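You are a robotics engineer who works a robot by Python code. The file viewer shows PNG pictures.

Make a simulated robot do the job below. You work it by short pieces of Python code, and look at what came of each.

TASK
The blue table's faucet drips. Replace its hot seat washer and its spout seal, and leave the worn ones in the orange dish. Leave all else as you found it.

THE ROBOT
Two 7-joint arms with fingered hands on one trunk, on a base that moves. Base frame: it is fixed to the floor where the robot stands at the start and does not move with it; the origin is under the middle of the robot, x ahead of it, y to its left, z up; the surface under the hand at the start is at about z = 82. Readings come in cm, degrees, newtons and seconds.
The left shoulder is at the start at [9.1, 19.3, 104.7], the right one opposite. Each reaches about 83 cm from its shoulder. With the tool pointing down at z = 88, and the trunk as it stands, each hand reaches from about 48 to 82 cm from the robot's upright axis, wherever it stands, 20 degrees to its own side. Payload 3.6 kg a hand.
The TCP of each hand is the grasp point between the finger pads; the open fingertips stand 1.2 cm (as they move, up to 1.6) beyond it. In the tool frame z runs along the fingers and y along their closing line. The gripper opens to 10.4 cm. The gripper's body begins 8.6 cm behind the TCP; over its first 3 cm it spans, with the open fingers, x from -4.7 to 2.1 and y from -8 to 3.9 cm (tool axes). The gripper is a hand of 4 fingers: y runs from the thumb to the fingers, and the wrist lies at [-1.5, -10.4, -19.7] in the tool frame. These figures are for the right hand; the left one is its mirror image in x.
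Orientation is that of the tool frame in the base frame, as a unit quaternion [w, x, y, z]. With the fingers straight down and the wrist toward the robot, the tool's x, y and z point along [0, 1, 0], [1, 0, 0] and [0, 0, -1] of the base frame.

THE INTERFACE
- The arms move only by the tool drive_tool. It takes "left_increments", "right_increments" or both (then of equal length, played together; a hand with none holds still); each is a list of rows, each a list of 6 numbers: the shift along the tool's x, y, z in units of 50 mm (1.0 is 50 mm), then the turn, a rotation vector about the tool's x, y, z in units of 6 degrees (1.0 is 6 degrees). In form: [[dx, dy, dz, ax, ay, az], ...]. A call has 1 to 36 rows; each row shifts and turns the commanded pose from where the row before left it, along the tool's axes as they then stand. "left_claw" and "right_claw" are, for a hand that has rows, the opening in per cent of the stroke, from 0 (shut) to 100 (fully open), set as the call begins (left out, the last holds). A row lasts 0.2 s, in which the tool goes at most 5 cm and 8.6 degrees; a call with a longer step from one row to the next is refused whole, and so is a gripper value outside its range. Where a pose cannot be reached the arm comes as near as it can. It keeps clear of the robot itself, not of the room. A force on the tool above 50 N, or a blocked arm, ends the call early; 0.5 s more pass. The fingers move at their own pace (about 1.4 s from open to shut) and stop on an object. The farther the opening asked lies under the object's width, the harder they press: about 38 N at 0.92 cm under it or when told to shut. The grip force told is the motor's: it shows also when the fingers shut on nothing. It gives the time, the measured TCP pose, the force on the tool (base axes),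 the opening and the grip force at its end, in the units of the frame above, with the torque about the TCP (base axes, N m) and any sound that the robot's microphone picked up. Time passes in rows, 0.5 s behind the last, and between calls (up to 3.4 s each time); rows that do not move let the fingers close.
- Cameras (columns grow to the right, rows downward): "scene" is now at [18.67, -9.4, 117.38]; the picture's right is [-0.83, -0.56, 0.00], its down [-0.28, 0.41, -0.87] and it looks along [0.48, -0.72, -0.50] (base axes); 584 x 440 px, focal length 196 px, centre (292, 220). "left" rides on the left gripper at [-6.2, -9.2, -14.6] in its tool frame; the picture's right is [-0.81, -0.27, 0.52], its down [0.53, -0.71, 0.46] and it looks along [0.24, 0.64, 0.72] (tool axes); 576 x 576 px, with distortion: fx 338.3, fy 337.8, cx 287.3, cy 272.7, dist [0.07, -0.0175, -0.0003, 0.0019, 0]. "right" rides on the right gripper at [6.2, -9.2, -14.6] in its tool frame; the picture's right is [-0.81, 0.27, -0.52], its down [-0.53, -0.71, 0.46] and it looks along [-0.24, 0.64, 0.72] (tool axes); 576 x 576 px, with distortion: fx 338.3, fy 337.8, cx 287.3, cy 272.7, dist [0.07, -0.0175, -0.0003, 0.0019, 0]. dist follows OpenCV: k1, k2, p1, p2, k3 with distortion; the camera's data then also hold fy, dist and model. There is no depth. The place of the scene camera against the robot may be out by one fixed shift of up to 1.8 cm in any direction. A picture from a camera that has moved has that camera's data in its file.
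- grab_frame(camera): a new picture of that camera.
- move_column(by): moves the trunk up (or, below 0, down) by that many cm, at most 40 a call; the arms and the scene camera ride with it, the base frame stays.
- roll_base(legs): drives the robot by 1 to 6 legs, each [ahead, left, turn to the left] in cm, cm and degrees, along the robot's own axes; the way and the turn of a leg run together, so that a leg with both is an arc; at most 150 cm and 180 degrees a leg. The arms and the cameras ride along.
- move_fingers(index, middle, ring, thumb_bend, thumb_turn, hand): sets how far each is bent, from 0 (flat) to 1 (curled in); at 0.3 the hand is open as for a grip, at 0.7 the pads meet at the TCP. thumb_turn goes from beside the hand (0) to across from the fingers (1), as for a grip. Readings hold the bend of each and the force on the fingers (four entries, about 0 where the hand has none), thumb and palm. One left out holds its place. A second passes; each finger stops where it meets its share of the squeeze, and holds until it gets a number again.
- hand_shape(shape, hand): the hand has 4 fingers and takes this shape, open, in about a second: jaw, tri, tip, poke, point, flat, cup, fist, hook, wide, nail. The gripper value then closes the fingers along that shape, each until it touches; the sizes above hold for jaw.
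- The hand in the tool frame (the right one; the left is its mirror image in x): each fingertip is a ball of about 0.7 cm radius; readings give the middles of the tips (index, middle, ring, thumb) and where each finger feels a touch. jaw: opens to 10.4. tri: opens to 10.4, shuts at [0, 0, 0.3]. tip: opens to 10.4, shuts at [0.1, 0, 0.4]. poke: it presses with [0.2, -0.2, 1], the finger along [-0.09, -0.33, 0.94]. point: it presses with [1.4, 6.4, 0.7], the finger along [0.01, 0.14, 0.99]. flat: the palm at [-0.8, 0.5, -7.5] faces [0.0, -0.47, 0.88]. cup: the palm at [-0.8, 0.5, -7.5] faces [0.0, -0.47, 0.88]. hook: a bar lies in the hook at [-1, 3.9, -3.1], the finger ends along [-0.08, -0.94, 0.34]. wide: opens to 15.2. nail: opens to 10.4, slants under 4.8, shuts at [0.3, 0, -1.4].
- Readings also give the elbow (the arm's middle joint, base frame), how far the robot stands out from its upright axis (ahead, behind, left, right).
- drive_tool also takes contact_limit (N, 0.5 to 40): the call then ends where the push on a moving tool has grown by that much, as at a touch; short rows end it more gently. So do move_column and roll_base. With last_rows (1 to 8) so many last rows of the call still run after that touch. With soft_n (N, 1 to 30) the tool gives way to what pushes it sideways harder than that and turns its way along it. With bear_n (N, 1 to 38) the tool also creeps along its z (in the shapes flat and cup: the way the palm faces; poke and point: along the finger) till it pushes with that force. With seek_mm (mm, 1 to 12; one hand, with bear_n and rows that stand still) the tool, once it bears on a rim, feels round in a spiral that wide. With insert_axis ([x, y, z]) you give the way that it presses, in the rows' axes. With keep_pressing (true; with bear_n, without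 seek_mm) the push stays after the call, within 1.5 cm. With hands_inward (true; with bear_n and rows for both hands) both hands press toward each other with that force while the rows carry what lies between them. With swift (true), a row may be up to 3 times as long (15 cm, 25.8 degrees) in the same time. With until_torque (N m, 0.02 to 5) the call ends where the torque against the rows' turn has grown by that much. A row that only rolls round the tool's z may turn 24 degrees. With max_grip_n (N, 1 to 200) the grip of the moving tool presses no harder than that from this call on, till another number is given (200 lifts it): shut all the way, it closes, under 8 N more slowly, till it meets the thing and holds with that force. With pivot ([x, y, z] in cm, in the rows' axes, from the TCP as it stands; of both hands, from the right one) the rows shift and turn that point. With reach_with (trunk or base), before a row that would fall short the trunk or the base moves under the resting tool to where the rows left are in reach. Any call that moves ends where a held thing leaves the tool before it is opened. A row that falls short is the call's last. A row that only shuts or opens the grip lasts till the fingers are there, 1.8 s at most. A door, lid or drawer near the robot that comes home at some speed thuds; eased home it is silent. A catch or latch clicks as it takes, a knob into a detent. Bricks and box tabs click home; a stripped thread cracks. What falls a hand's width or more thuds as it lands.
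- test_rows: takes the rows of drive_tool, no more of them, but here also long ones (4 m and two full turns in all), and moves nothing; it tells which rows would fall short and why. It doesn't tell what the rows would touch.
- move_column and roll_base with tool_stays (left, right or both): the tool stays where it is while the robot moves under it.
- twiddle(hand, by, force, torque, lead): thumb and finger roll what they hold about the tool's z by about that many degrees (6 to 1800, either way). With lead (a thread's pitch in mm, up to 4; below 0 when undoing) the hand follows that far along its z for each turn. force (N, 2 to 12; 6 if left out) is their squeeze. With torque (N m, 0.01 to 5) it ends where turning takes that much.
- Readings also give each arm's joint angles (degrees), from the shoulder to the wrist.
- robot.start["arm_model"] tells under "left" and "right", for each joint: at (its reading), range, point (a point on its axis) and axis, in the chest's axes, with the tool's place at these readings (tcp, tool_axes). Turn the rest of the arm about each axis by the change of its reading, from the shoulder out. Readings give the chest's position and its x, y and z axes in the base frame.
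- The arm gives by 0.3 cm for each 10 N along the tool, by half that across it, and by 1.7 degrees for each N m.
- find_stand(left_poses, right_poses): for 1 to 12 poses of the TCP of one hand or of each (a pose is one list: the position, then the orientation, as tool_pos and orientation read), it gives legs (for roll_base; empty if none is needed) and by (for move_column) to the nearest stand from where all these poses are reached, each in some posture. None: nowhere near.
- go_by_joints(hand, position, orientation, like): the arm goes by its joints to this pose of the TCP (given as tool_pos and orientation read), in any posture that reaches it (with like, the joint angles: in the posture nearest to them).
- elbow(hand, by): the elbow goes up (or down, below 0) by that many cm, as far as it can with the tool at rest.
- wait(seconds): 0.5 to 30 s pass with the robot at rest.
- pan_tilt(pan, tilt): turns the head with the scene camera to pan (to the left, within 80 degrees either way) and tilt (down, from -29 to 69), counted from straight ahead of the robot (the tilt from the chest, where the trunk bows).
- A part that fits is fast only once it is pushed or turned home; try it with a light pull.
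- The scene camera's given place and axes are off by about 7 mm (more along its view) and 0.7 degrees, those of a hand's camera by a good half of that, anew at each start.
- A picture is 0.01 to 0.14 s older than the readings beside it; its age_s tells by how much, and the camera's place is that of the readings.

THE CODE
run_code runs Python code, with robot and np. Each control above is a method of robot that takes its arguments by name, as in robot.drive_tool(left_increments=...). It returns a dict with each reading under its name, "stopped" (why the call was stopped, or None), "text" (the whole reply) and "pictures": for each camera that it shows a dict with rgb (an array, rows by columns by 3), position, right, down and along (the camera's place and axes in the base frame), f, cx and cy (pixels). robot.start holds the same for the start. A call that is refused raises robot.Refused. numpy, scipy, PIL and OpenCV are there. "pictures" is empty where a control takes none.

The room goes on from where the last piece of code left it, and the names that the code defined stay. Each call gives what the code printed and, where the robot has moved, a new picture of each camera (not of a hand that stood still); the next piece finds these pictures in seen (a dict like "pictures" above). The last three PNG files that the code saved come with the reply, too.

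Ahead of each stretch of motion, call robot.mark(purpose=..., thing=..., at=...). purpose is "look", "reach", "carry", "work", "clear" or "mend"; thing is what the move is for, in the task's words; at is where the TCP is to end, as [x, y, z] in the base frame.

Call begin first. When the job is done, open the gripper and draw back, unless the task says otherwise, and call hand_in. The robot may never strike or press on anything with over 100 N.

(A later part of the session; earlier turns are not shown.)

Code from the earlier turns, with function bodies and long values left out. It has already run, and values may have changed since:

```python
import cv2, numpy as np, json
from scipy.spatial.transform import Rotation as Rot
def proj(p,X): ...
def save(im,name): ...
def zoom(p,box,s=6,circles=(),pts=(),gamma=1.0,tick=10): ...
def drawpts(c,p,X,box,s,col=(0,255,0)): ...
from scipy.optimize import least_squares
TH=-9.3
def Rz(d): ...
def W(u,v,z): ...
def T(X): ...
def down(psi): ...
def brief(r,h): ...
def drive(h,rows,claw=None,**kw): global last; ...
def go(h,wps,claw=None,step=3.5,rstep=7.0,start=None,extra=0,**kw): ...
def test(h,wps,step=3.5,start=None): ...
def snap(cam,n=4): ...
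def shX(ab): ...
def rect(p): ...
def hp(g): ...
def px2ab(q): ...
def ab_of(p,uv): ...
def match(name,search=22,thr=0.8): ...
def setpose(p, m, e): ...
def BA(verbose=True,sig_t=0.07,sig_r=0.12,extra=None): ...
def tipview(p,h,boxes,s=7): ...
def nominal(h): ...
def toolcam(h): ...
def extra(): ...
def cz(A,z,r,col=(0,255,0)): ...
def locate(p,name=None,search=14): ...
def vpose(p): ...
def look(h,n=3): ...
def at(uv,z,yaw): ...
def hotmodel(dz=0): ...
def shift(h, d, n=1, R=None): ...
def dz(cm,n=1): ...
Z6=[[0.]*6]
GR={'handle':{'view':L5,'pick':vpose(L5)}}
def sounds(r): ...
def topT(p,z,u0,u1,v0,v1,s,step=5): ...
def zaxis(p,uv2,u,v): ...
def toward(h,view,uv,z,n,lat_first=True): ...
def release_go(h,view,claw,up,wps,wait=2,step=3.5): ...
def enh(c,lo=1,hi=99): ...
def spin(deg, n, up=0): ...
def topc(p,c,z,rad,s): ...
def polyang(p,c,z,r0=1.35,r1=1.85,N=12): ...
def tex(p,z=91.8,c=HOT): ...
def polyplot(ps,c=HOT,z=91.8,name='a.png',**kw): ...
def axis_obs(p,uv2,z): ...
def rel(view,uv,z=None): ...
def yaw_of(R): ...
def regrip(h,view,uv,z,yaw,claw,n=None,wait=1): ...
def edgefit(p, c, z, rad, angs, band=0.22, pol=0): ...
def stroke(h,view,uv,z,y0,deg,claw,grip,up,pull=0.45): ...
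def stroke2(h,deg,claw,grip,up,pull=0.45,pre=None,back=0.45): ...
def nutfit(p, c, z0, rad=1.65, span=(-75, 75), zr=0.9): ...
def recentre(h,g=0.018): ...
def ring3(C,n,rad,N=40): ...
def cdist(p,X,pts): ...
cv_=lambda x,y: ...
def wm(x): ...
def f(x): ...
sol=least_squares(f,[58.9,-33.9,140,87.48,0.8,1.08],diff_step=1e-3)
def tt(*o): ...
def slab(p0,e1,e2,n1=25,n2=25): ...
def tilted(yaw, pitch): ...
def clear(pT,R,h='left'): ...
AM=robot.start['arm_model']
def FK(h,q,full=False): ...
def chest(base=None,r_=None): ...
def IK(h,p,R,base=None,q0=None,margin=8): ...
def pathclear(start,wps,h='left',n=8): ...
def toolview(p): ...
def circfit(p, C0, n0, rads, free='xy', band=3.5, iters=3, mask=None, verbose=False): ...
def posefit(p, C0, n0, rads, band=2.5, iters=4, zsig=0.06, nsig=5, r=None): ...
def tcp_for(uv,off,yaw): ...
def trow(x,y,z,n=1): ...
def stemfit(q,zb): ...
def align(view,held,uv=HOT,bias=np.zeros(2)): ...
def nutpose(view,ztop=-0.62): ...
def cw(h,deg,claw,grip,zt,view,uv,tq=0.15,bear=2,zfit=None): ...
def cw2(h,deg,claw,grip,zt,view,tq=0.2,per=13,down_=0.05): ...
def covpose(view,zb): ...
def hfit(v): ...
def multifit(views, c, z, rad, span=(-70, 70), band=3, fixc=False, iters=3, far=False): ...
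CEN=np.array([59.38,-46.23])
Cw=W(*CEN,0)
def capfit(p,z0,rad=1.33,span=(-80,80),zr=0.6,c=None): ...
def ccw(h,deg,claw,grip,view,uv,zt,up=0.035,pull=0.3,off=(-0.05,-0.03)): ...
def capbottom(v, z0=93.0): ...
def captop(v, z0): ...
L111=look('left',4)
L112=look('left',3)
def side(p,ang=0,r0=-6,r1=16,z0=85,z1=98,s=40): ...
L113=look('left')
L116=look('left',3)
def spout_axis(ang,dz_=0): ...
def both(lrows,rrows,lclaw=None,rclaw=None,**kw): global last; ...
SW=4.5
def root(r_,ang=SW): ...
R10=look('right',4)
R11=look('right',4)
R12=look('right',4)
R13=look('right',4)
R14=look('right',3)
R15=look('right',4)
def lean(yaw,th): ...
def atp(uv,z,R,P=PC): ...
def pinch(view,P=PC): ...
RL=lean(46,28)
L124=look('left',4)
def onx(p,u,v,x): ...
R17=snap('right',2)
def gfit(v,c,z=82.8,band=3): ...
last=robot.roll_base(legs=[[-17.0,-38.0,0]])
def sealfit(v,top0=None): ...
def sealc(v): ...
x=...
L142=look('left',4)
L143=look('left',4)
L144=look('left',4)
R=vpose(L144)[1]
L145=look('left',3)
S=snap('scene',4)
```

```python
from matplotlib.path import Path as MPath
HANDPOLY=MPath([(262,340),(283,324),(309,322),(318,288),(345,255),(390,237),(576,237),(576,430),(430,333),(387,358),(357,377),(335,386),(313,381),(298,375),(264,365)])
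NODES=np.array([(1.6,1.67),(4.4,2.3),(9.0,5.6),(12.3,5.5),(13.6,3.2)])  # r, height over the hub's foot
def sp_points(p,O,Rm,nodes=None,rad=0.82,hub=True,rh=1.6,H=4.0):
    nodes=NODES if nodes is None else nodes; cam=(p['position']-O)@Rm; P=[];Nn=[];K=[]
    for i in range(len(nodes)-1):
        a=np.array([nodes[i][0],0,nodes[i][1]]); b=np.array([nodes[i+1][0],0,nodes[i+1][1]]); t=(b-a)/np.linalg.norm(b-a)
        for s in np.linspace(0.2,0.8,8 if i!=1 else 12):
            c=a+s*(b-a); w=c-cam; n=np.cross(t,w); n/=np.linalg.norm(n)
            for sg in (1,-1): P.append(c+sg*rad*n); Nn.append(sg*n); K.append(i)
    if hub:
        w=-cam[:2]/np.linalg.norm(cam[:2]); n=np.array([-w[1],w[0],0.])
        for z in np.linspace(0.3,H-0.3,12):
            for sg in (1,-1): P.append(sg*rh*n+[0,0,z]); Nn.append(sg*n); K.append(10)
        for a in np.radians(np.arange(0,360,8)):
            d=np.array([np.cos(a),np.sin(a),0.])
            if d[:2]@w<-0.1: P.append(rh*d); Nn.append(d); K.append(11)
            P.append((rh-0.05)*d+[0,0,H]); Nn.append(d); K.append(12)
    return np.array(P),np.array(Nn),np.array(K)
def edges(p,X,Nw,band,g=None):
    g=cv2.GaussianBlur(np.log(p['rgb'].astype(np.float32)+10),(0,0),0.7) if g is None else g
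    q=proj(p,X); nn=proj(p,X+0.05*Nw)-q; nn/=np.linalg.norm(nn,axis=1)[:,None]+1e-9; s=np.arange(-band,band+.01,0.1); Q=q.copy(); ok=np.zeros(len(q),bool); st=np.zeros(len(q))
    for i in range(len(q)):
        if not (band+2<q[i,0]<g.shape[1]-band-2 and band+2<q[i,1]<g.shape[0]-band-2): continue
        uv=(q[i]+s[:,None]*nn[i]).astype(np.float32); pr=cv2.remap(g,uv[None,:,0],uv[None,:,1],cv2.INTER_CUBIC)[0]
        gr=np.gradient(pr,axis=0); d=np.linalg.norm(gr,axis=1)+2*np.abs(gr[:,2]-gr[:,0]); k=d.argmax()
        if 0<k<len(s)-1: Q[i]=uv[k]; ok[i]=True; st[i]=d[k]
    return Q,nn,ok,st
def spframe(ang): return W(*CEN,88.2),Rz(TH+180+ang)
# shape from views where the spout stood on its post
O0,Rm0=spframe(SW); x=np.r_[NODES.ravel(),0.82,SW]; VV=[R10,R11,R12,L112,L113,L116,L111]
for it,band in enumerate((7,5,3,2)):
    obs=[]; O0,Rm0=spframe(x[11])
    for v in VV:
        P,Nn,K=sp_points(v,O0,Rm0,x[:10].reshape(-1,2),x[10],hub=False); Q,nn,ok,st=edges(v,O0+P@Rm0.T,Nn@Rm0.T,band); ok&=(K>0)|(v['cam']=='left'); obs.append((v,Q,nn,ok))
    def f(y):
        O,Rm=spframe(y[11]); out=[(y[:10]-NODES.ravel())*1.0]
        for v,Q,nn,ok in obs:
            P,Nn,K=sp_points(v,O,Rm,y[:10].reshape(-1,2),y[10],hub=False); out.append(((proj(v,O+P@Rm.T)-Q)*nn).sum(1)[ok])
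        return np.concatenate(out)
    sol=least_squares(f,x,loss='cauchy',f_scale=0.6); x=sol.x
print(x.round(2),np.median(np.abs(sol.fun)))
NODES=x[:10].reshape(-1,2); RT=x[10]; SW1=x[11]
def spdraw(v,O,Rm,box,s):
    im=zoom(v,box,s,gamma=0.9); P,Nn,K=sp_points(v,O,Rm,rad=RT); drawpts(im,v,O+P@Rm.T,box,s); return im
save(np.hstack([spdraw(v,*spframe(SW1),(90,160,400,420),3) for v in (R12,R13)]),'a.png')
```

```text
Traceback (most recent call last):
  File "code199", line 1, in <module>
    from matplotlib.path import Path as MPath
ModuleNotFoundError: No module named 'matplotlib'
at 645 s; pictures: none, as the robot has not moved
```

```python
HANDPOLY=np.float32([(262,340),(283,324),(309,322),(318,288),(345,255),(390,237),(576,237),(576,430),(430,333),(387,358),(357,377),(335,386),(313,381),(298,375),(264,365)])
def inhand(q): return np.array([cv2.pointPolygonTest(HANDPOLY,(float(a),float(b)),False)>=0 for a,b in q])
NODES=np.array([(1.6,1.67),(4.4,2.3),(9.0,5.6),(12.3,5.5),(13.6,3.2)])  # r, height over the hub's foot
def sp_points(p,O,Rm,nodes=None,rad=0.82,hub=True,rh=1.6,H=4.0,cam=None):
    nodes=NODES if nodes is None else nodes; cam=(p['position']-O)@Rm if cam is None else cam; P=[];Nn=[];K=[]
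    for i in range(len(nodes)-1):
        a=np.array([nodes[i][0],0,nodes[i][1]]); b=np.array([nodes[i+1][0],0,nodes[i+1][1]]); t=(b-a)/np.linalg.norm(b-a)
        for s in np.linspace(0.2,0.8,8 if i!=1 else 12):
            c=a+s*(b-a); w=c-cam; n=np.cross(t,w); n/=np.linalg.norm(n)
            for sg in (1,-1): P.append(c+sg*rad*n); Nn.append(sg*n); K.append(i)
    if hub:
        w=-cam[:2]/np.linalg.norm(cam[:2]); n=np.array([-w[1],w[0],0.])
        for z in np.linspace(0.3,H-0.3,12):
            for sg in (1,-1): P.append(sg*rh*n+[0,0,z]); Nn.append(sg*n); K.append(10)
        for a in np.radians(np.arange(0,360,8)):
            d=np.array([np.cos(a),np.sin(a),0.])
            if d[:2]@w<-0.1: P.append(rh*d); Nn.append(d); K.append(11)
            P.append((rh-0.05)*d+[0,0,H]); Nn.append(d); K.append(12)
    return np.array(P),np.array(Nn),np.array(K)
def edges(p,X,Nw,band,g=None):
    g=cv2.GaussianBlur(np.log(p['rgb'].astype(np.float32)+10),(0,0),0.7) if g is None else g
    q=proj(p,X); nn=proj(p,X+0.05*Nw)-q; nn/=np.linalg.norm(nn,axis=1)[:,None]+1e-9; s=np.arange(-band,band+.01,0.1); Q=q.copy(); ok=np.zeros(len(q),bool); st=np.zeros(len(q))
    for i in range(len(q)):
        if not (band+2<q[i,0]<g.shape[1]-band-2 and band+2<q[i,1]<g.shape[0]-band-2): continue
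        uv=(q[i]+s[:,None]*nn[i]).astype(np.float32); pr=cv2.remap(g,uv[None,:,0],uv[None,:,1],cv2.INTER_CUBIC)[0]
        gr=np.gradient(pr,axis=0); d=np.linalg.norm(gr,axis=1)+2*np.abs(gr[:,2]-gr[:,0]); k=d.argmax()
        if 0<k<len(s)-1: Q[i]=uv[k]; ok[i]=True; st[i]=d[k]
    return Q,nn,ok,st
def spframe(ang): return W(*CEN,88.2),Rz(TH+180+ang)
x=np.r_[NODES.ravel(),0.82,SW]; VV=[R10,R11,R12,L112,L113,L116,L111]
for it,band in enumerate((7,5,3,2)):
    obs=[]; O0,Rm0=spframe(x[11])
    for v in VV:
        P,Nn,K=sp_points(v,O0,Rm0,x[:10].reshape(-1,2),x[10],hub=False); Q,nn,ok,st=edges(v,O0+P@Rm0.T,Nn@Rm0.T,band); ok&=(K>0)|(v['cam']=='left'); obs.append((v,Q,nn,ok))
    def f(y):
        O,Rm=spframe(y[11]); out=[(y[:10]-NODES.ravel())*1.0]
        for v,Q,nn,ok in obs:
            P,Nn,K=sp_points(v,O,Rm,y[:10].reshape(-1,2),y[10],hub=False); out.append(((proj(v,O+P@Rm.T)-Q)*nn).sum(1)[ok])
        return np.concatenate(out)
    sol=least_squares(f,x,loss='cauchy',f_scale=0.6); x=sol.x
print(x.round(2),np.median(np.abs(sol.fun)))
NODES=x[:10].reshape(-1,2); RT=x[10]; SW1=x[11]
def spdraw(v,O,Rm,box,s):
    im=zoom(v,box,s,gamma=0.9); P,Nn,K=sp_points(v,O,Rm,rad=RT); drawpts(im,v,O+P@Rm.T,box,s); return im
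save(np.hstack([spdraw(v,*spframe(SW1),(90,160,400,420),3) for v in (R12,R13)]),'a.png')
```

```text
[ 1.72  1.9   4.3   2.02  9.46  5.51 12.61  5.31 13.46  3.64  0.9   3.97] 0.4431695932770561
at 645 s; pictures: a.png
```

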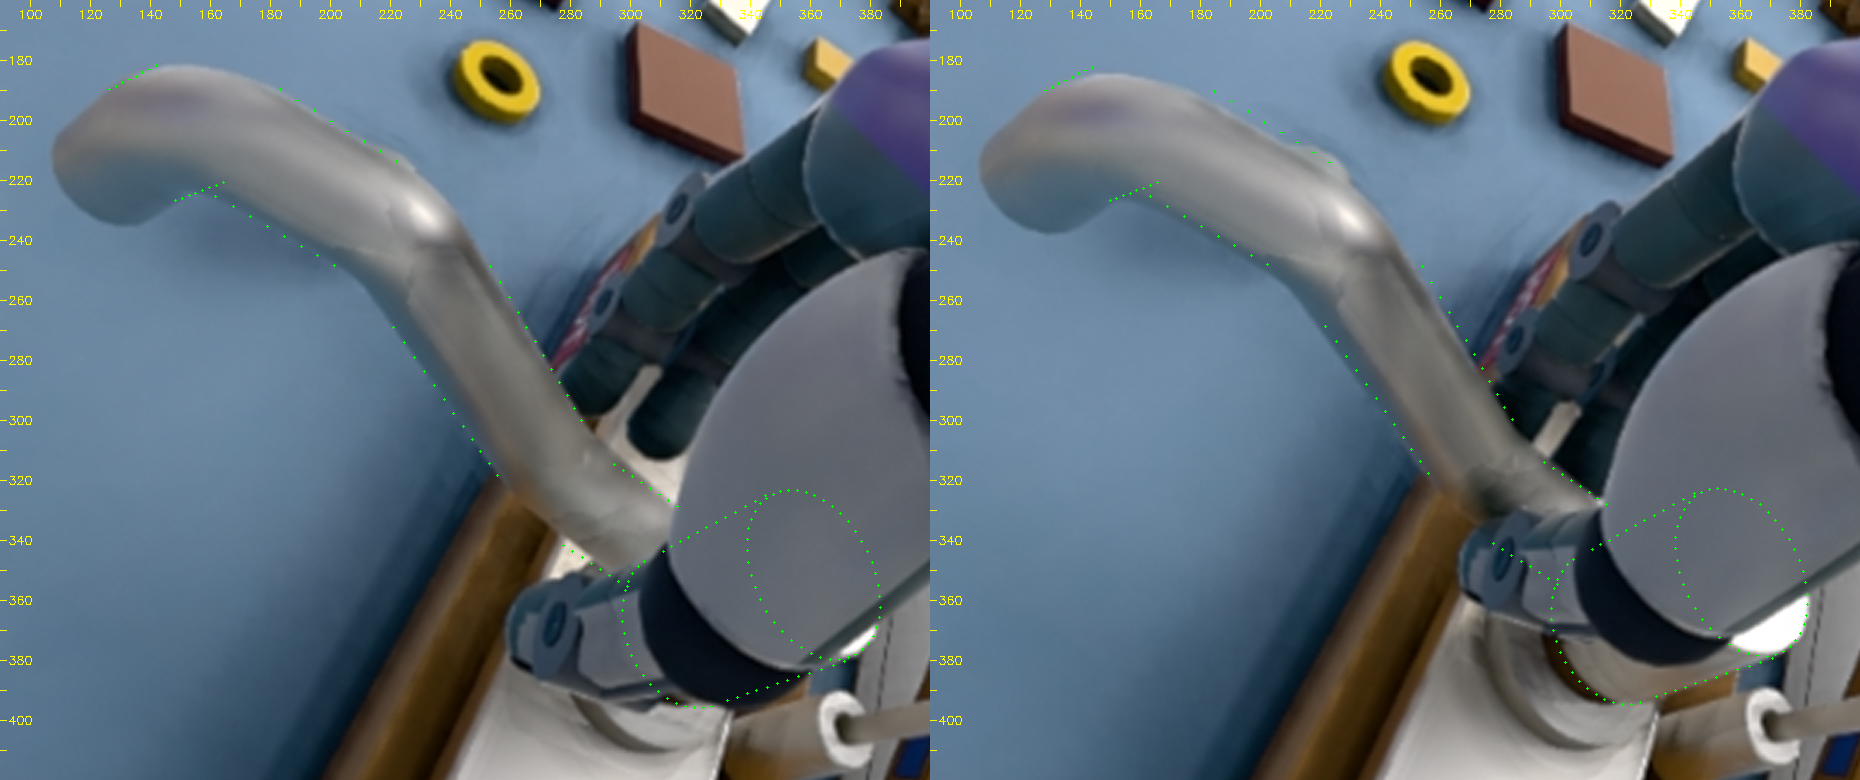

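```python
p13,Rr13=vpose(R13); Ow,Rw=spframe(SW1); OT0=Rr13.T@(Ow-p13); RT0=Rr13.T@Rw; GP=np.array([0,0.05,0.4])
def sp_pose(y):
    D=Rot.from_rotvec(np.radians(y[3:6])).as_matrix(); return GP+y[:3]+D@(OT0-GP),D@RT0
def spfit(v,y0=None,bands=(9,5,3,2),rh=1.54,ts=0.12):
    tv=toolview(v); y=np.zeros(6) if y0 is None else np.array(y0,float)
    g=cv2.GaussianBlur(np.log(v['rgb'].astype(np.float32)+10),(0,0),0.7)
    for band in bands:
        O,Rm=sp_pose(y); P,Nn,K=sp_points(tv,O,Rm,rad=RT,rh=rh); X=O+P@Rm.T
        Q,nn,ok,st=edges(tv,X,Nn@Rm.T,band,g)
        hb=K>=10
        if band>3: Q2,nn2,ok2,_=edges(tv,X,Nn@Rm.T,3,g); Q[hb],ok[hb]=Q2[hb],ok2[hb]
        q=proj(tv,X); ok&=~inhand(q)&(K>0)&~(hb&(q[:,1]<355))
        def f(z):
            O,Rm=sp_pose(z); return np.concatenate([((proj(tv,O+P@Rm.T)-Q)*nn).sum(1)[ok],z[:3]/ts*0.6,z[3:]*0.03])
        sol=least_squares(f,y,loss='cauchy',f_scale=0.6); y=sol.x
    O,Rm=sp_pose(y); return y,O,Rm,round(float(np.median(np.abs(sol.fun))),2),(X[ok],Q[ok])
R18b=snap('right',4); ims=[]; YF={}
for nm,v,y0 in (('R13',R13,None),('R14',R14,None),('R15',R15,None),('R17',R17,[0,0,0,0,0,-2]),('R18',R18b,[0,0,0,0,0,-2])):
    y,O,Rm,e,(X,Q)=spfit(v,y0); YF[nm]=y; print(nm,y.round(2),'foot',O.round(2),'axis',Rm[:,2].round(3),e)
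    if nm in('R13','R18'):
        tv=toolview(v); im=zoom(tv,(90,160,400,420),3,gamma=0.9); P,Nn,K=sp_points(tv,O,Rm,rad=RT,rh=1.54); drawpts(im,tv,O+P@Rm.T,(90,160),3); ims.append(im)
save(np.hstack(ims),'a.png')
```

```text
R13 [-0.01 -0.09 -0.06  0.19 -1.11  0.13] foot [-3.87  0.02  2.39] axis [ 0.02   0.009 -1.   ] 0.46
R14 [-0.02 -0.17 -0.1   0.14  1.14 -0.37] foot [-3.79 -0.02  2.49] axis [-0.02   0.008 -1.   ] 0.34
R15 [-0.03 -0.15 -0.06 -0.66 -2.14 -0.14] foot [-3.93  0.02  2.31] axis [ 0.038 -0.006 -0.999] 0.39
R17 [ 0.   -0.19  0.01 -1.89 -4.96 -0.  ] foot [-3.99 -0.    2.19] axis [ 0.087 -0.027 -0.996] 0.32
R18 [ 0.03 -0.11  0.03 -2.22 -6.56  0.93] foot [-4.01  0.02  2.09] axis [ 0.115 -0.032 -0.993] 0.32
at 645 s; pictures: a.png
```

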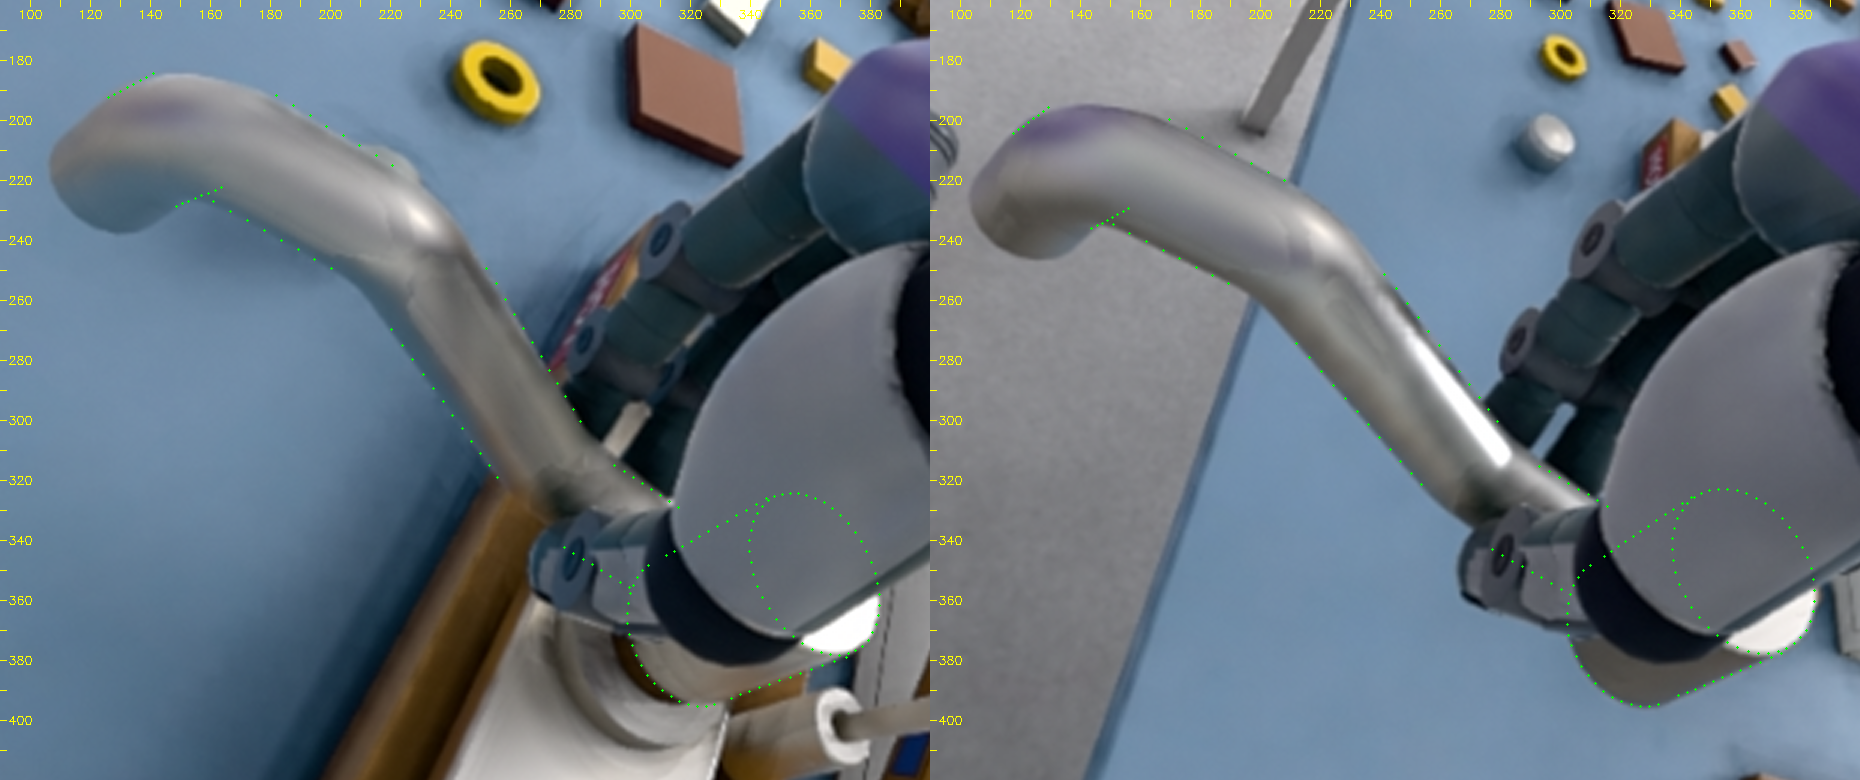

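```python
def sp_target(y,z,ang=-0.5,uv=None):
    O,Rm=sp_pose(y); Rw=Rz(TH+180+ang); R=Rw@Rm.T; uv=CEN if uv is None else uv
    return (W(uv[0],uv[1],z)-R@O,R)
def sp_world(v,y):
    p,R=vpose(v); O,Rm=sp_pose(y); ax=Rz(-TH)@R@Rm[:,2]; d=Rz(-TH)@R@Rm[:,0]
    return T(p+R@O).round(2),np.degrees(ax[:2]).round(1),round(float(np.degrees(np.arctan2(-d[1],-d[0]))),1)
y=YF['R18']
wr=[sp_target(y,100.5,-6,uv=(54.5,-54)),sp_target(y,98.6,uv=(59,-46.6)),sp_target(y,97.2),sp_target(y,95.1)]
test('right',wr+[sp_target(y,88.2)],step=5)
robot.mark(purpose="carry",thing="spout",at=[float(x) for x in sp_target(y,88.2)[0]])
go('right',wr,step=3.0)
R19=look('right',4); y,O,Rm,e,_=spfit(R19,y,bands=(4,3,2)); print(y.round(2),e,sp_world(R19,y))
print('ref',sp_world(R13,YF['R13']),sp_world(R14,YF['R14']),sp_world(R15,YF['R15']))
tv=toolview(R19); im=zoom(tv,(220,300,420,440),5,gamma=0.9); P,Nn,K=sp_points(tv,O,Rm,rad=RT,rh=1.54); drawpts(im,tv,O+P@Rm.T,(220,300),5); drawpts(im,R19,ring3(W(*CEN,94.05),[0,0,1],0.5),(220,300),5,(255,0,0)); drawpts(im,R19,ring3(W(*CEN,88.2),[0,0,1],1.43),(220,300),5,(255,0,0)); save(im,'a.png')
S=snap('scene',4); save(np.hstack([zoom(x,(300,0,380,130),7) for x in (GR['spout']['scene'],S)]),'b.png')
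```

```text
right hand would fall short: row 7 (row 7: joint 2 at its end (1 is at the shoulder); short by 0.6 cm and 0.0 degrees; another posture of the arm reaches the last pose; with reach_with the robot looks for a place from which the rows are in reach)
right fingertips at the last pose, as now bent (base frame): [[46.7, -53.2, 90.5], [48.4, -53.5, 90.4], [50.6, -55.4, 97.1], [47.1, -56.0, 90.6]]
right t 647.9 T [ 54.9  -47.59 101.56] yaw 90.4 tilt [-6.3 -1.9] F(tool) [-0.9 -0.2  3.2] tq [-0.01 -0.07  0.03] gap 1.21 grip 19.6 ff [9.2, 9.2, 0.0, 0.0, 17.9, 0.1] stopped None
Rv180 n 27 med 0.10 e [-0.01 -0.06  0.08  0.07  0.06  0.06] vis T [ 55.   -47.62 101.54] yaw 90.3 tilt [-6.3 -1.9]
[-0.   -0.17  0.01 -1.05 -7.66  0.  ] 0.31 (array([ 58.82, -47.68,  99.11]), array([-1.3,  1.1]), -0.3)
ref (array([ 59.44, -46.34,  88.33]), array([-1.1,  0.1]), 3.8) (array([ 59.4 , -46.36,  91.38]), array([1.1, 0.3]), 4.2) (array([ 59.55, -46.27,  95.36]), array([-2.2, -0.8]), 4.0)
at 648 s; pictures: scene, right, a.png, b.png
```

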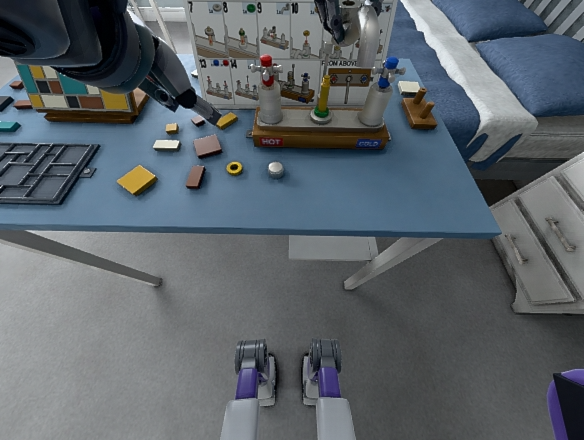

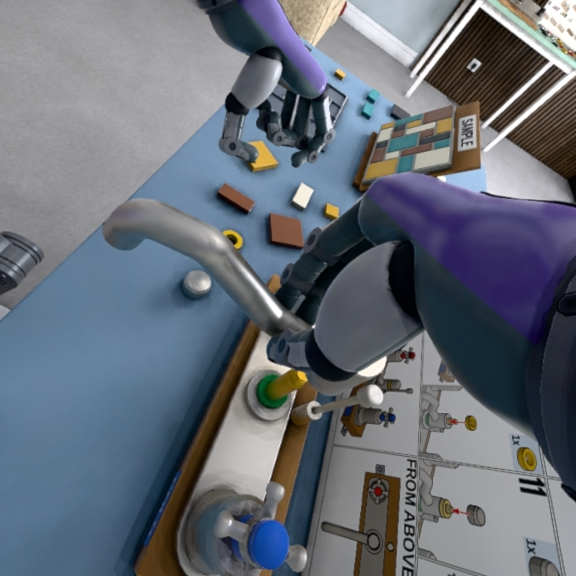

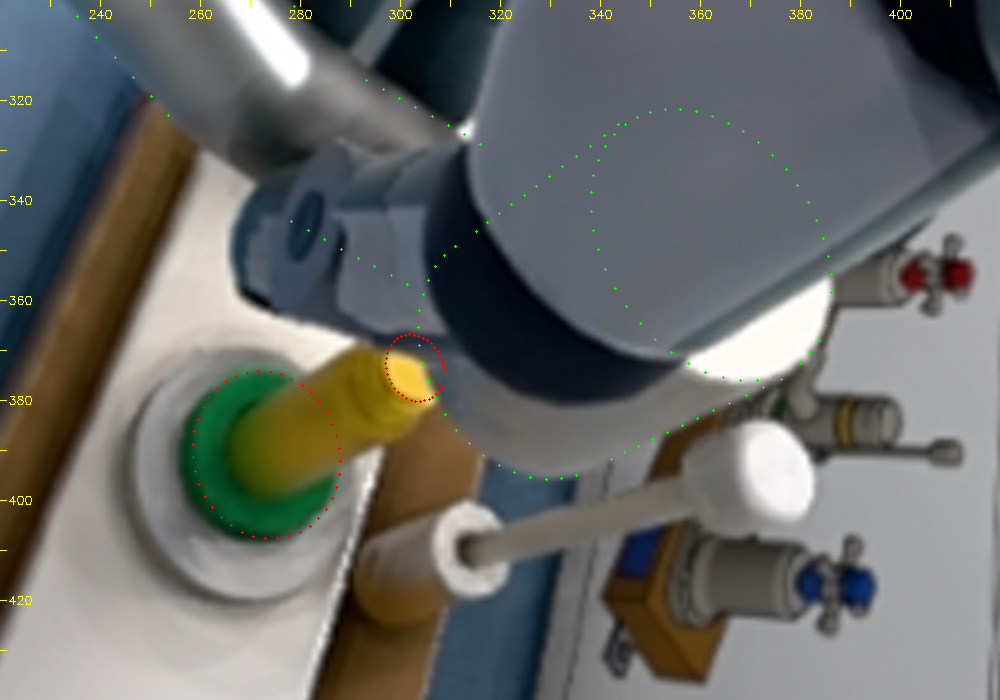

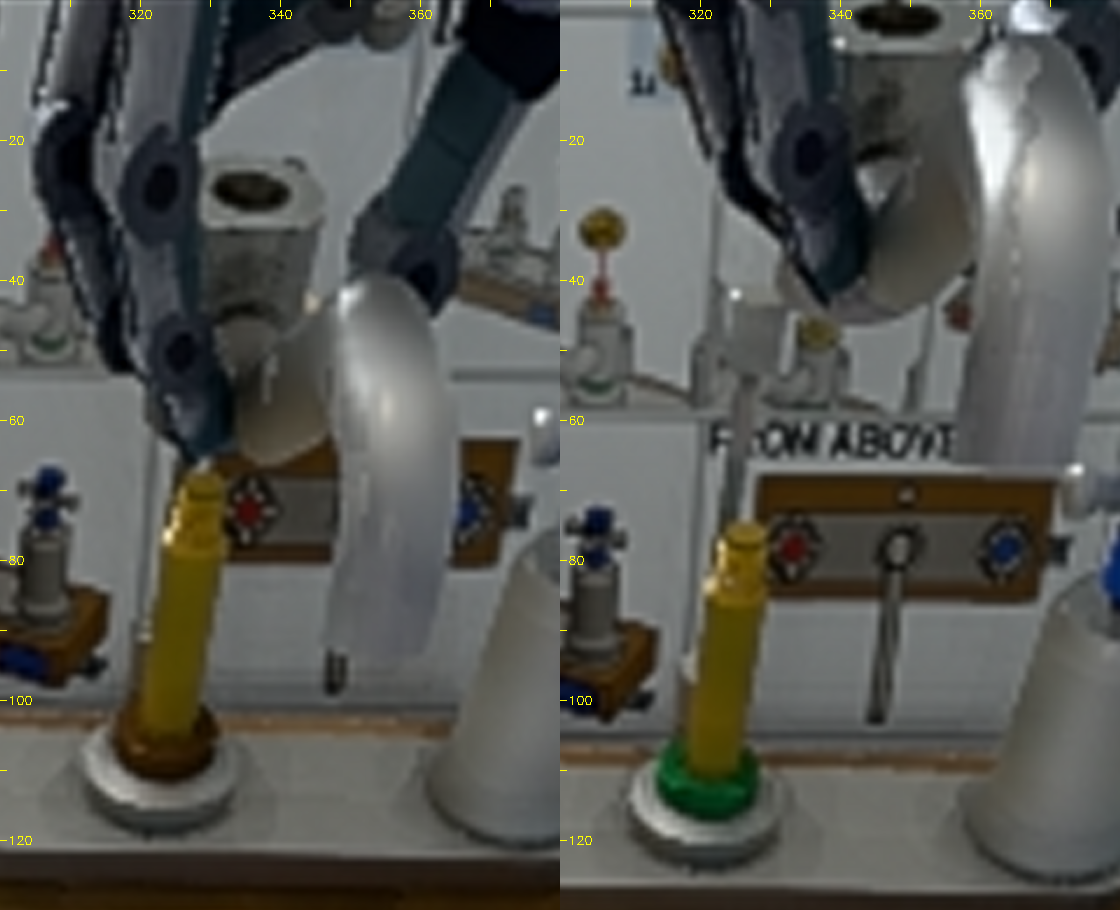

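```python
print(last['stopped'],last['right_joint angles'],T(np.array(last['right_elbow'])).round(1),AM['right']['range'])
print([l for l in last['text'].split('\n') if 'short' in l or 'joint' in l.lower()])
print(R13['read']['right_joint angles'],R15['read']['right_joint angles'])
for z in (99,95,88.2):
    for q0 in (last['right_joint angles'],R13['read']['right_joint angles'],[-50,130,95,85,120,-70,-50]):
        print(z,IK('right',*sp_target(y,z),q0=q0,margin=3))
test('right',[sp_target(y,98),sp_target(y,95.1),sp_target(y,88.2)],step=3,start=vpose(R19))
```

```text
None [-38.2, 146.7, 93.2, 72.4, 129.4, -85.5, -43.8] [ 36.  -73.8 113.2] [[-66.0, 170.0], [-23.0, 147.0], [-147.0, 147.0], [2.0, 144.0], [-164.0, 164.0], [-115.0, 115.0], [-172.0, 172.0]]
['left_joint angles: [136.4, 51.0, -87.2, 138.4, 57.8, -95.5, 133.8]', 'right_joint angles: [-38.2, 146.7, 93.2, 72.4, 129.4, -85.5, -43.8]', 'right hand out of reach, approached as far as the arm can: row 11 (row 11: joint 2 at its end (1 is at the shoulder); short by 0.5 cm and 1.0 degrees)', "right joints allow a turn about the tool's z of: [90.0, 0.0]"]
[-36.7, 143.2, 74.1, 82.4, 135.7, -64.8, -58.7] [-30.8, 145.1, 76.5, 77.7, 138.9, -72.2, -56.4]
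99 (array([-37., 144.,  90.,  77., 132., -80., -43.]), 2.17, array([ 35., -75., 113.]))
99 (array([-37., 144.,  90.,  77., 132., -80., -43.]), 2.17, array([ 35., -75., 113.]))
99 (array([-37., 144.,  90.,  77., 132., -80., -43.]), 2.17, array([ 35., -75., 113.]))
95 (array([-41., 144.,  90.,  78., 130., -78., -45.]), 1.48, array([ 36., -75., 111.]))
95 (array([-41., 144.,  90.,  78., 130., -78., -45.]), 1.48, array([ 36., -75., 111.]))
95 (array([-41., 144.,  90.,  78., 130., -78., -45.]), 1.48, array([ 36., -75., 111.]))
88.2 (array([-49., 144.,  90.,  79., 125., -73., -47.]), 0.75, array([ 36., -75., 108.]))
88.2 (array([-49., 144.,  90.,  79., 125., -73., -47.]), 0.75, array([ 36., -75., 108.]))
88.2 (array([-49., 144.,  90.,  79., 125., -73., -47.]), 0.75, array([ 36., -75., 108.]))
right hand would fall short: row 1 (row 1: joint 2 at its end (1 is at the shoulder); short by 1.3 cm and 1.0 degrees; another posture of the arm reaches the last pose; with reach_with the robot looks for a place from which the rows are in reach)
right fingertips at the last pose, as now bent (base frame): [[46.6, -52.9, 90.3], [48.3, -53.1, 90.2], [50.6, -55.3, 96.8], [47.0, -55.7, 90.3]]
at 648 s; pictures: scene
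```

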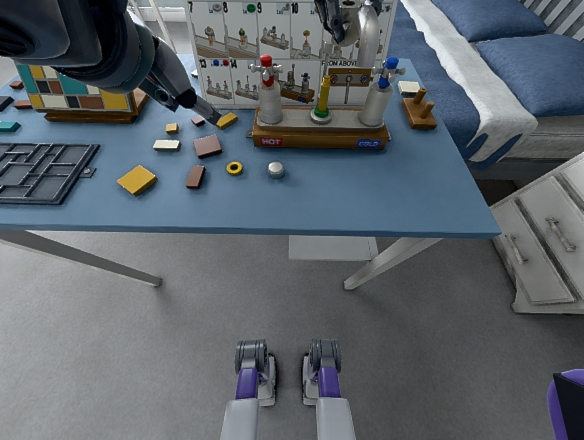

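```python
for ang in (-25,-15,-8,0,8,15,25):
    print(ang,[IK('right',*sp_target(y,z,ang),margin=1)[:2] for z in (98,94,88.2)])
bx=T(np.r_[last['robot x, y, heading'][:2],0]); print(bx,last['robot x, y, heading'])
for b in ((0,-36,0.2),(2,-39.8,0.2),(-3,-39.8,0.2),(3,-37,0.2),(0,-39.8,4)):
    print(b,[IK('right',*sp_target(y,z,0),base=b,margin=1)[:2] for z in (98,88.2)], IK('left',*at(CEN,94.2,-117),base=b,margin=2,q0=[119,6,-55,59,91,-87,-40])[:2])
```

```text
-25 [(array([-36., 144.,  88.,  84., 121., -68., -16.]), 0.0), (array([-39., 142.,  87.,  87., 119., -64., -16.]), 0.0), (array([-45., 141.,  85.,  90., 115., -58., -17.]), 0.0)]
-15 [(array([-38., 145.,  91.,  78., 126., -74., -28.]), 0.0), (array([-41., 144.,  89.,  82., 124., -70., -29.]), 0.0), (array([-47., 142.,  87.,  85., 120., -64., -30.]), 0.0)]
-8 [(array([-38., 146.,  90.,  76., 129., -78., -36.]), 0.38), (array([-43., 145.,  91.,  78., 126., -75., -37.]), 0.0), (array([-48., 144.,  89.,  81., 123., -69., -39.]), 0.0)]
0 [(array([-38., 146.,  90.,  74., 132., -81., -45.]), 1.25), (array([-42., 146.,  90.,  75., 130., -79., -46.]), 0.59), (array([-49., 146.,  90.,  76., 126., -75., -48.]), 0.0)]
8 [(array([-39., 146.,  90.,  73., 134., -85., -53.]), 2.22), (array([-43., 146.,  90.,  74., 132., -83., -54.]), 1.57), (array([-49., 146.,  90.,  75., 128., -79., -56.]), 0.98)]
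15 [(array([-39., 146.,  90.,  72., 135., -88., -59.]), 3.15), (array([-43., 146.,  90.,  73., 133., -86., -61.]), 2.5), (array([-49., 146.,  90.,  74., 129., -83., -63.]), 1.91)]
25 [(array([-39., 146.,  90.,  71., 137., -93., -68.]), 4.55), (array([-43., 146.,  90.,  72., 134., -91., -70.]), 3.9), (array([-49., 146.,  90.,  73., 130., -87., -72.]), 3.31)]
[ -0.09960181 -39.79922838   0.        ] [-6.53, -39.26, -9.1]
(0, -36, 0.2) [(array([-40., 145.,  93.,  70., 130., -88., -48.]), 0.0), (array([-49., 141.,  90.,  77., 126., -78., -51.]), 0.0)] (array([ 131.,  -16.,  -53.,   11.,   94., -100.,  -84.]), 0.35)
(2, -39.8, 0.2) [(array([-39., 146.,  93.,  77., 130., -83., -42.]), 0.0), (array([-48., 143.,  90.,  83., 125., -73., -45.]), 0.0)] (array([ 121.,   -0.,  -54.,   45.,   97., -101.,  -68.]), 0.0)
(-3, -39.8, 0.2) [(array([-39., 146.,  90.,  71., 132., -81., -48.]), 3.12), (array([-49., 146.,  90.,  73., 126., -75., -51.]), 1.89)] (array([ 131.,  -12.,  -53.,   11.,   93., -101.,  -88.]), 1.68)
(3, -37, 0.2) [(array([-39., 141.,  93.,  80., 130., -84., -42.]), 0.0), (array([-48., 138.,  90.,  87., 126., -74., -46.]), 0.0)] (array([121.,  -3., -54.,  46.,  97., -99., -66.]), 0.0)
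(0, -39.8, 4) [(array([-39., 143.,  93.,  74., 130., -84., -43.]), 0.0), (array([-49., 139.,  90.,  81., 125., -74., -47.]), 0.0)] (array([ 131.,  -17.,  -53.,   11.,   94., -102.,  -87.]), 0.51)
at 648 s; pictures: none, as the robot has not moved
```

```python
robot.mark(purpose="mend",thing="spout",at=[float(x) for x in sp_target(y,95.1)[0]])
last=robot.roll_base(legs=[[3.2,2.5,0]],tool_stays='both'); brief(last,'left'); brief(last,'right'); print(last['right_joint angles'],last['robot x, y, heading'])
R20=look('right',4); y,O,Rm,e,_=spfit(R20,y,bands=(4,3,2)); print(y.round(2),e,sp_world(R20,y))
test('right',[sp_target(y,98),sp_target(y,95.1),sp_target(y,88.2)],step=3,start=vpose(R20))
```

```text
left t 649.6 T [ 49.52 -27.79  94.58] yaw 40.3 tilt [ 17.5 -20.6] F(tool) [ 0.7 -0.2 -0. ] tq [-0.02 -0.02 -0.  ] gap 4.23 grip 0.0 ff [0.0, 0.0, 0.0, 0.0, 0.0, 0.1] stopped None
right t 649.6 T [ 54.87 -47.56 101.58] yaw 90.4 tilt [-6.3 -1.9] F(tool) [0.7 0.4 1.7] tq [ 0.03 -0.05  0.01] gap 1.21 grip 20.4 ff [9.2, 9.2, 0.0, 0.1, 17.9, 0.0] stopped None
[-37.1, 138.8, 93.0, 83.1, 130.3, -84.3, -41.2] [-2.54, -37.21, -9.0]
Rv181 n 27 med 0.10 e [-0.04 -0.07  0.08  0.06  0.03  0.04] vis T [ 54.93 -47.59 101.56] yaw 90.3 tilt [-6.3 -1.9]
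[ 0.   -0.16  0.01 -1.52 -7.98  0.34] 0.27 (array([ 58.77, -47.66,  99.15]), array([-1.6,  0.7]), -0.6)
every row is in reach
right fingertips at the last pose, as now bent (base frame): [[46.7, -53.0, 90.5], [48.3, -53.3, 90.4], [50.7, -55.3, 97.0], [47.2, -55.8, 90.5]]
at 650 s; pictures: scene
```

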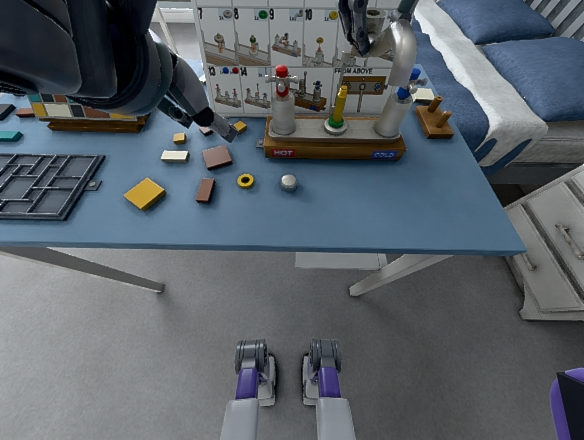

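```python
CT=CEN+[0.03,-0.08]
robot.mark(purpose="carry",thing="spout",at=[float(x) for x in sp_target(y,88.2)[0]])
go('right',[sp_target(y,97.5,uv=CT),sp_target(y,94.7,uv=CT)],start=vpose(R20),step=2.0)
R21=look('right',4); y,O,Rm,e,_=spfit(R21,y,bands=(4,3,2)); print(y.round(2),e,sp_world(R21,y))
def spshow(v,y):
    O,Rm=sp_pose(y); tv=toolview(v); im=zoom(tv,(220,300,420,440),5,gamma=0.9); P,Nn,K=sp_points(tv,O,Rm,rad=RT,rh=1.54); drawpts(im,tv,O+P@Rm.T,(220,300),5); drawpts(im,v,ring3(W(*CEN,92.8),[0,0,1],0.75),(220,300),5,(255,0,0)); drawpts(im,v,ring3(W(*CEN,88.2),[0,0,1],1.43),(220,300),5,(255,0,0)); return im
save(np.hstack([spshow(R15,YF['R15']),spshow(R21,y)])[:, :1990],'a.png')
S=snap('scene',4); save(zoom(S,(315,10,405,140),7),'b.png')
```

```text
right t 650.8 T [ 55.78 -46.37  97.3 ] yaw 90.4 tilt [-8.1 -1.1] F(tool) [-1.1 -0.2  2.4] tq [ 0.03 -0.06  0.03] gap 1.21 grip 19.7 ff [9.2, 9.2, 0.1, 0.1, 17.9, 0.1] stopped None
Rv182 n 20 med 0.10 e [-0.07  0.01  0.13  0.02 -0.07  0.09] vis T [ 55.69 -46.25  97.21] yaw 90.3 tilt [-8.1 -1.1]
[ 0.02 -0.19 -0.04 -1.4  -8.4   0.36] 0.26 (array([ 59.45, -46.32,  94.77]), array([-0.3,  0.1]), -0.7)
at 651 s; pictures: scene, right, a.png, b.png
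```

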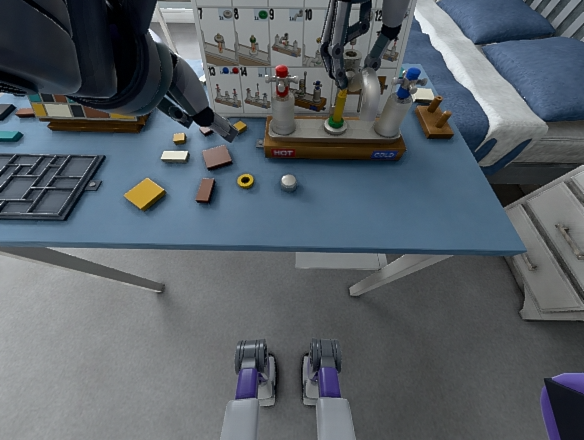

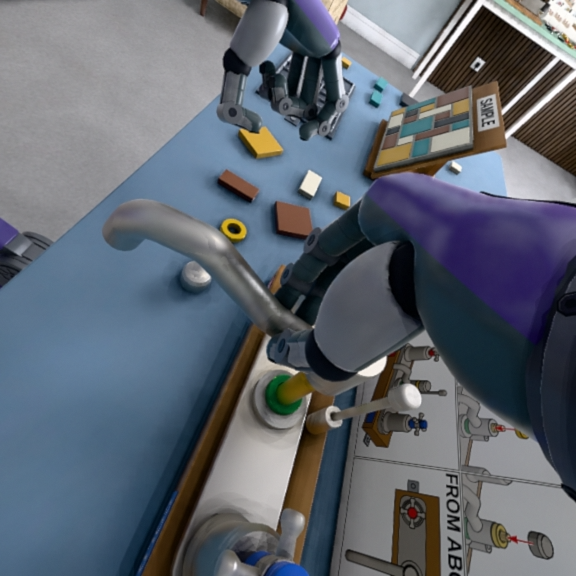

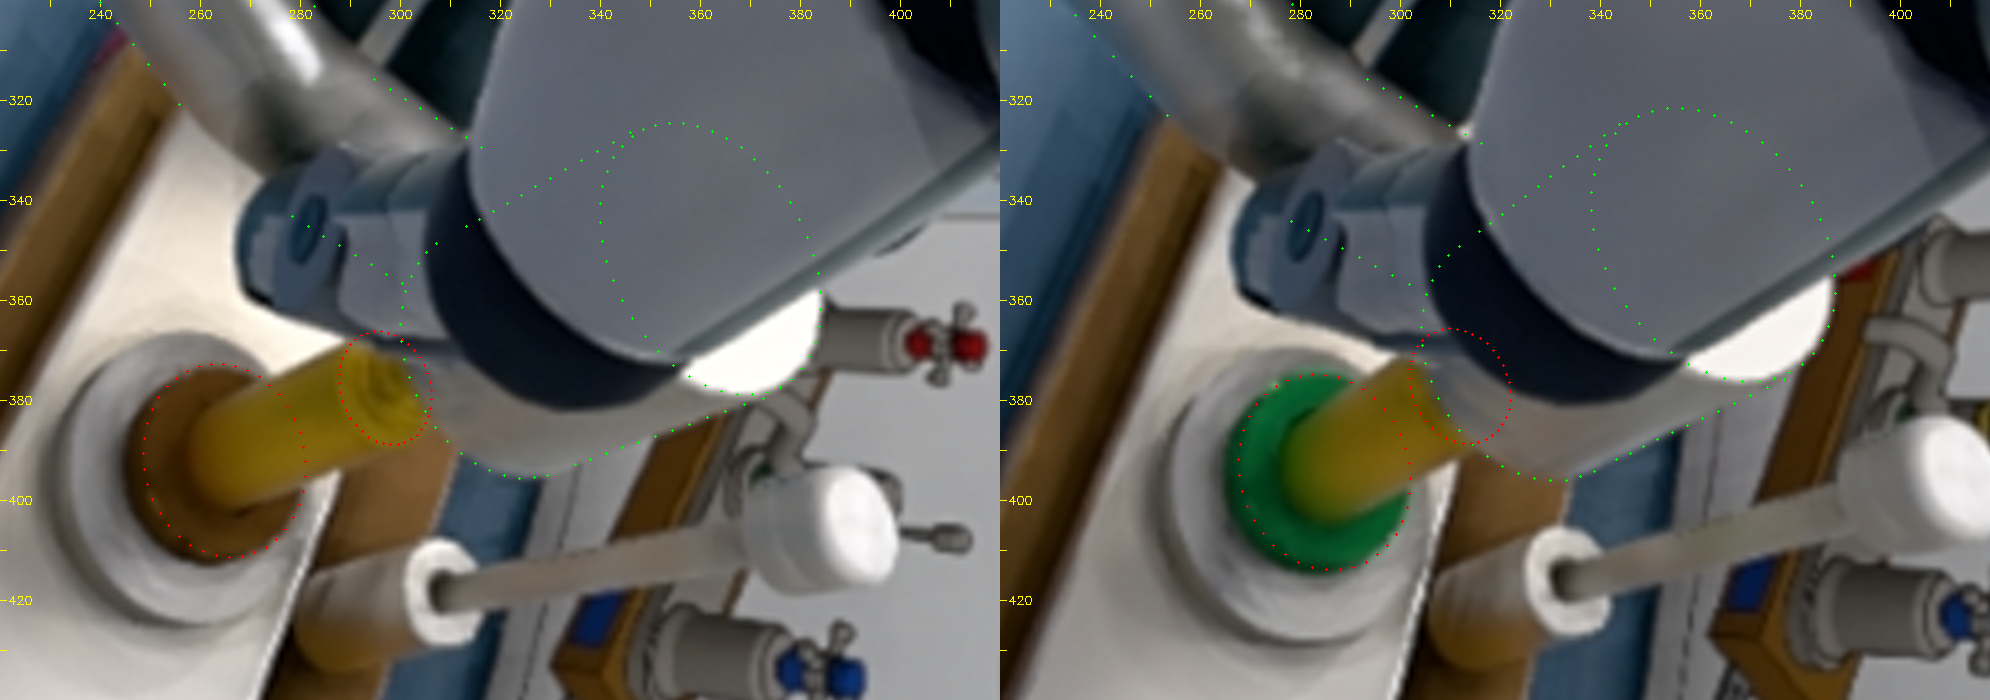

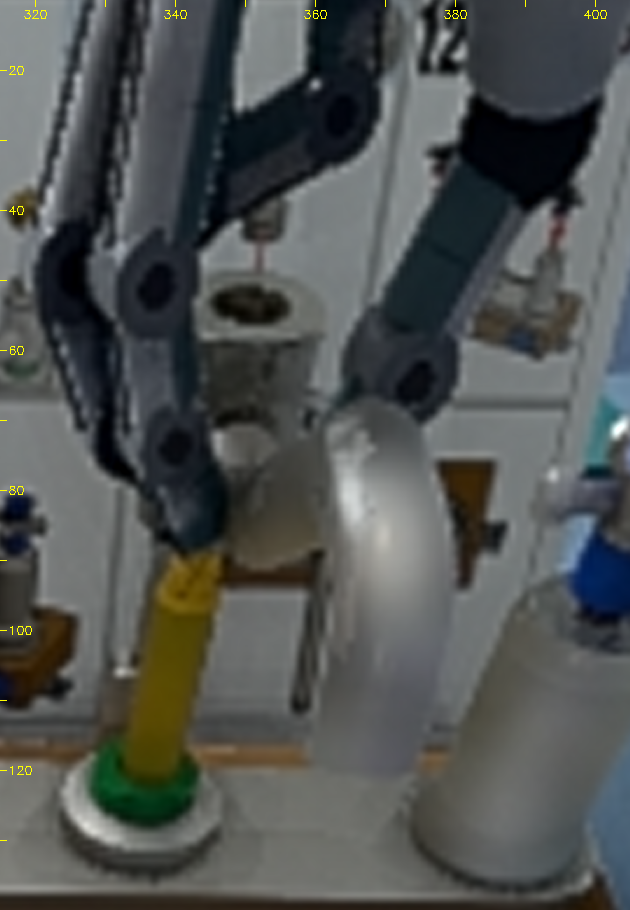

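```python
R=vpose(R21)[1]
drive('right',shift('right',[-0.03,0,-1.6],4,R)+shift('right',[0,0,-0.8],3,R)+shift('right',[0,0,-1.2],3,R),contact_limit=3.5); sounds(last)
R22=look('right',4); y,O,Rm,e,_=spfit(R22,y,bands=(4,3,2)); print(y.round(2),e,sp_world(R22,y))
save(spshow(R22,y),'a.png')
```

```text
right t 653.2 T [ 55.63 -46.32  93.86] yaw 90.4 tilt [-8.1 -1.1] F(tool) [0.2 0.1 2.4] tq [-0.01 -0.08  0.04] gap 1.17 grip 19.6 ff [9.3, 7.5, 0.0, 0.0, 16.5, 0.0] stopped None
Rv183 n 18 med 0.07 e [-0.05 -0.01  0.09  0.02 -0.    0.08] vis T [ 55.65 -46.26  93.61] yaw 90.4 tilt [-8.1 -1.1]
[-0.   -0.17  0.03  0.23 -8.03  0.27] 0.35 (array([ 59.4 , -46.35,  91.06]), array([0.1, 1.7]), -0.4)
at 653 s; pictures: scene, right, a.png
```

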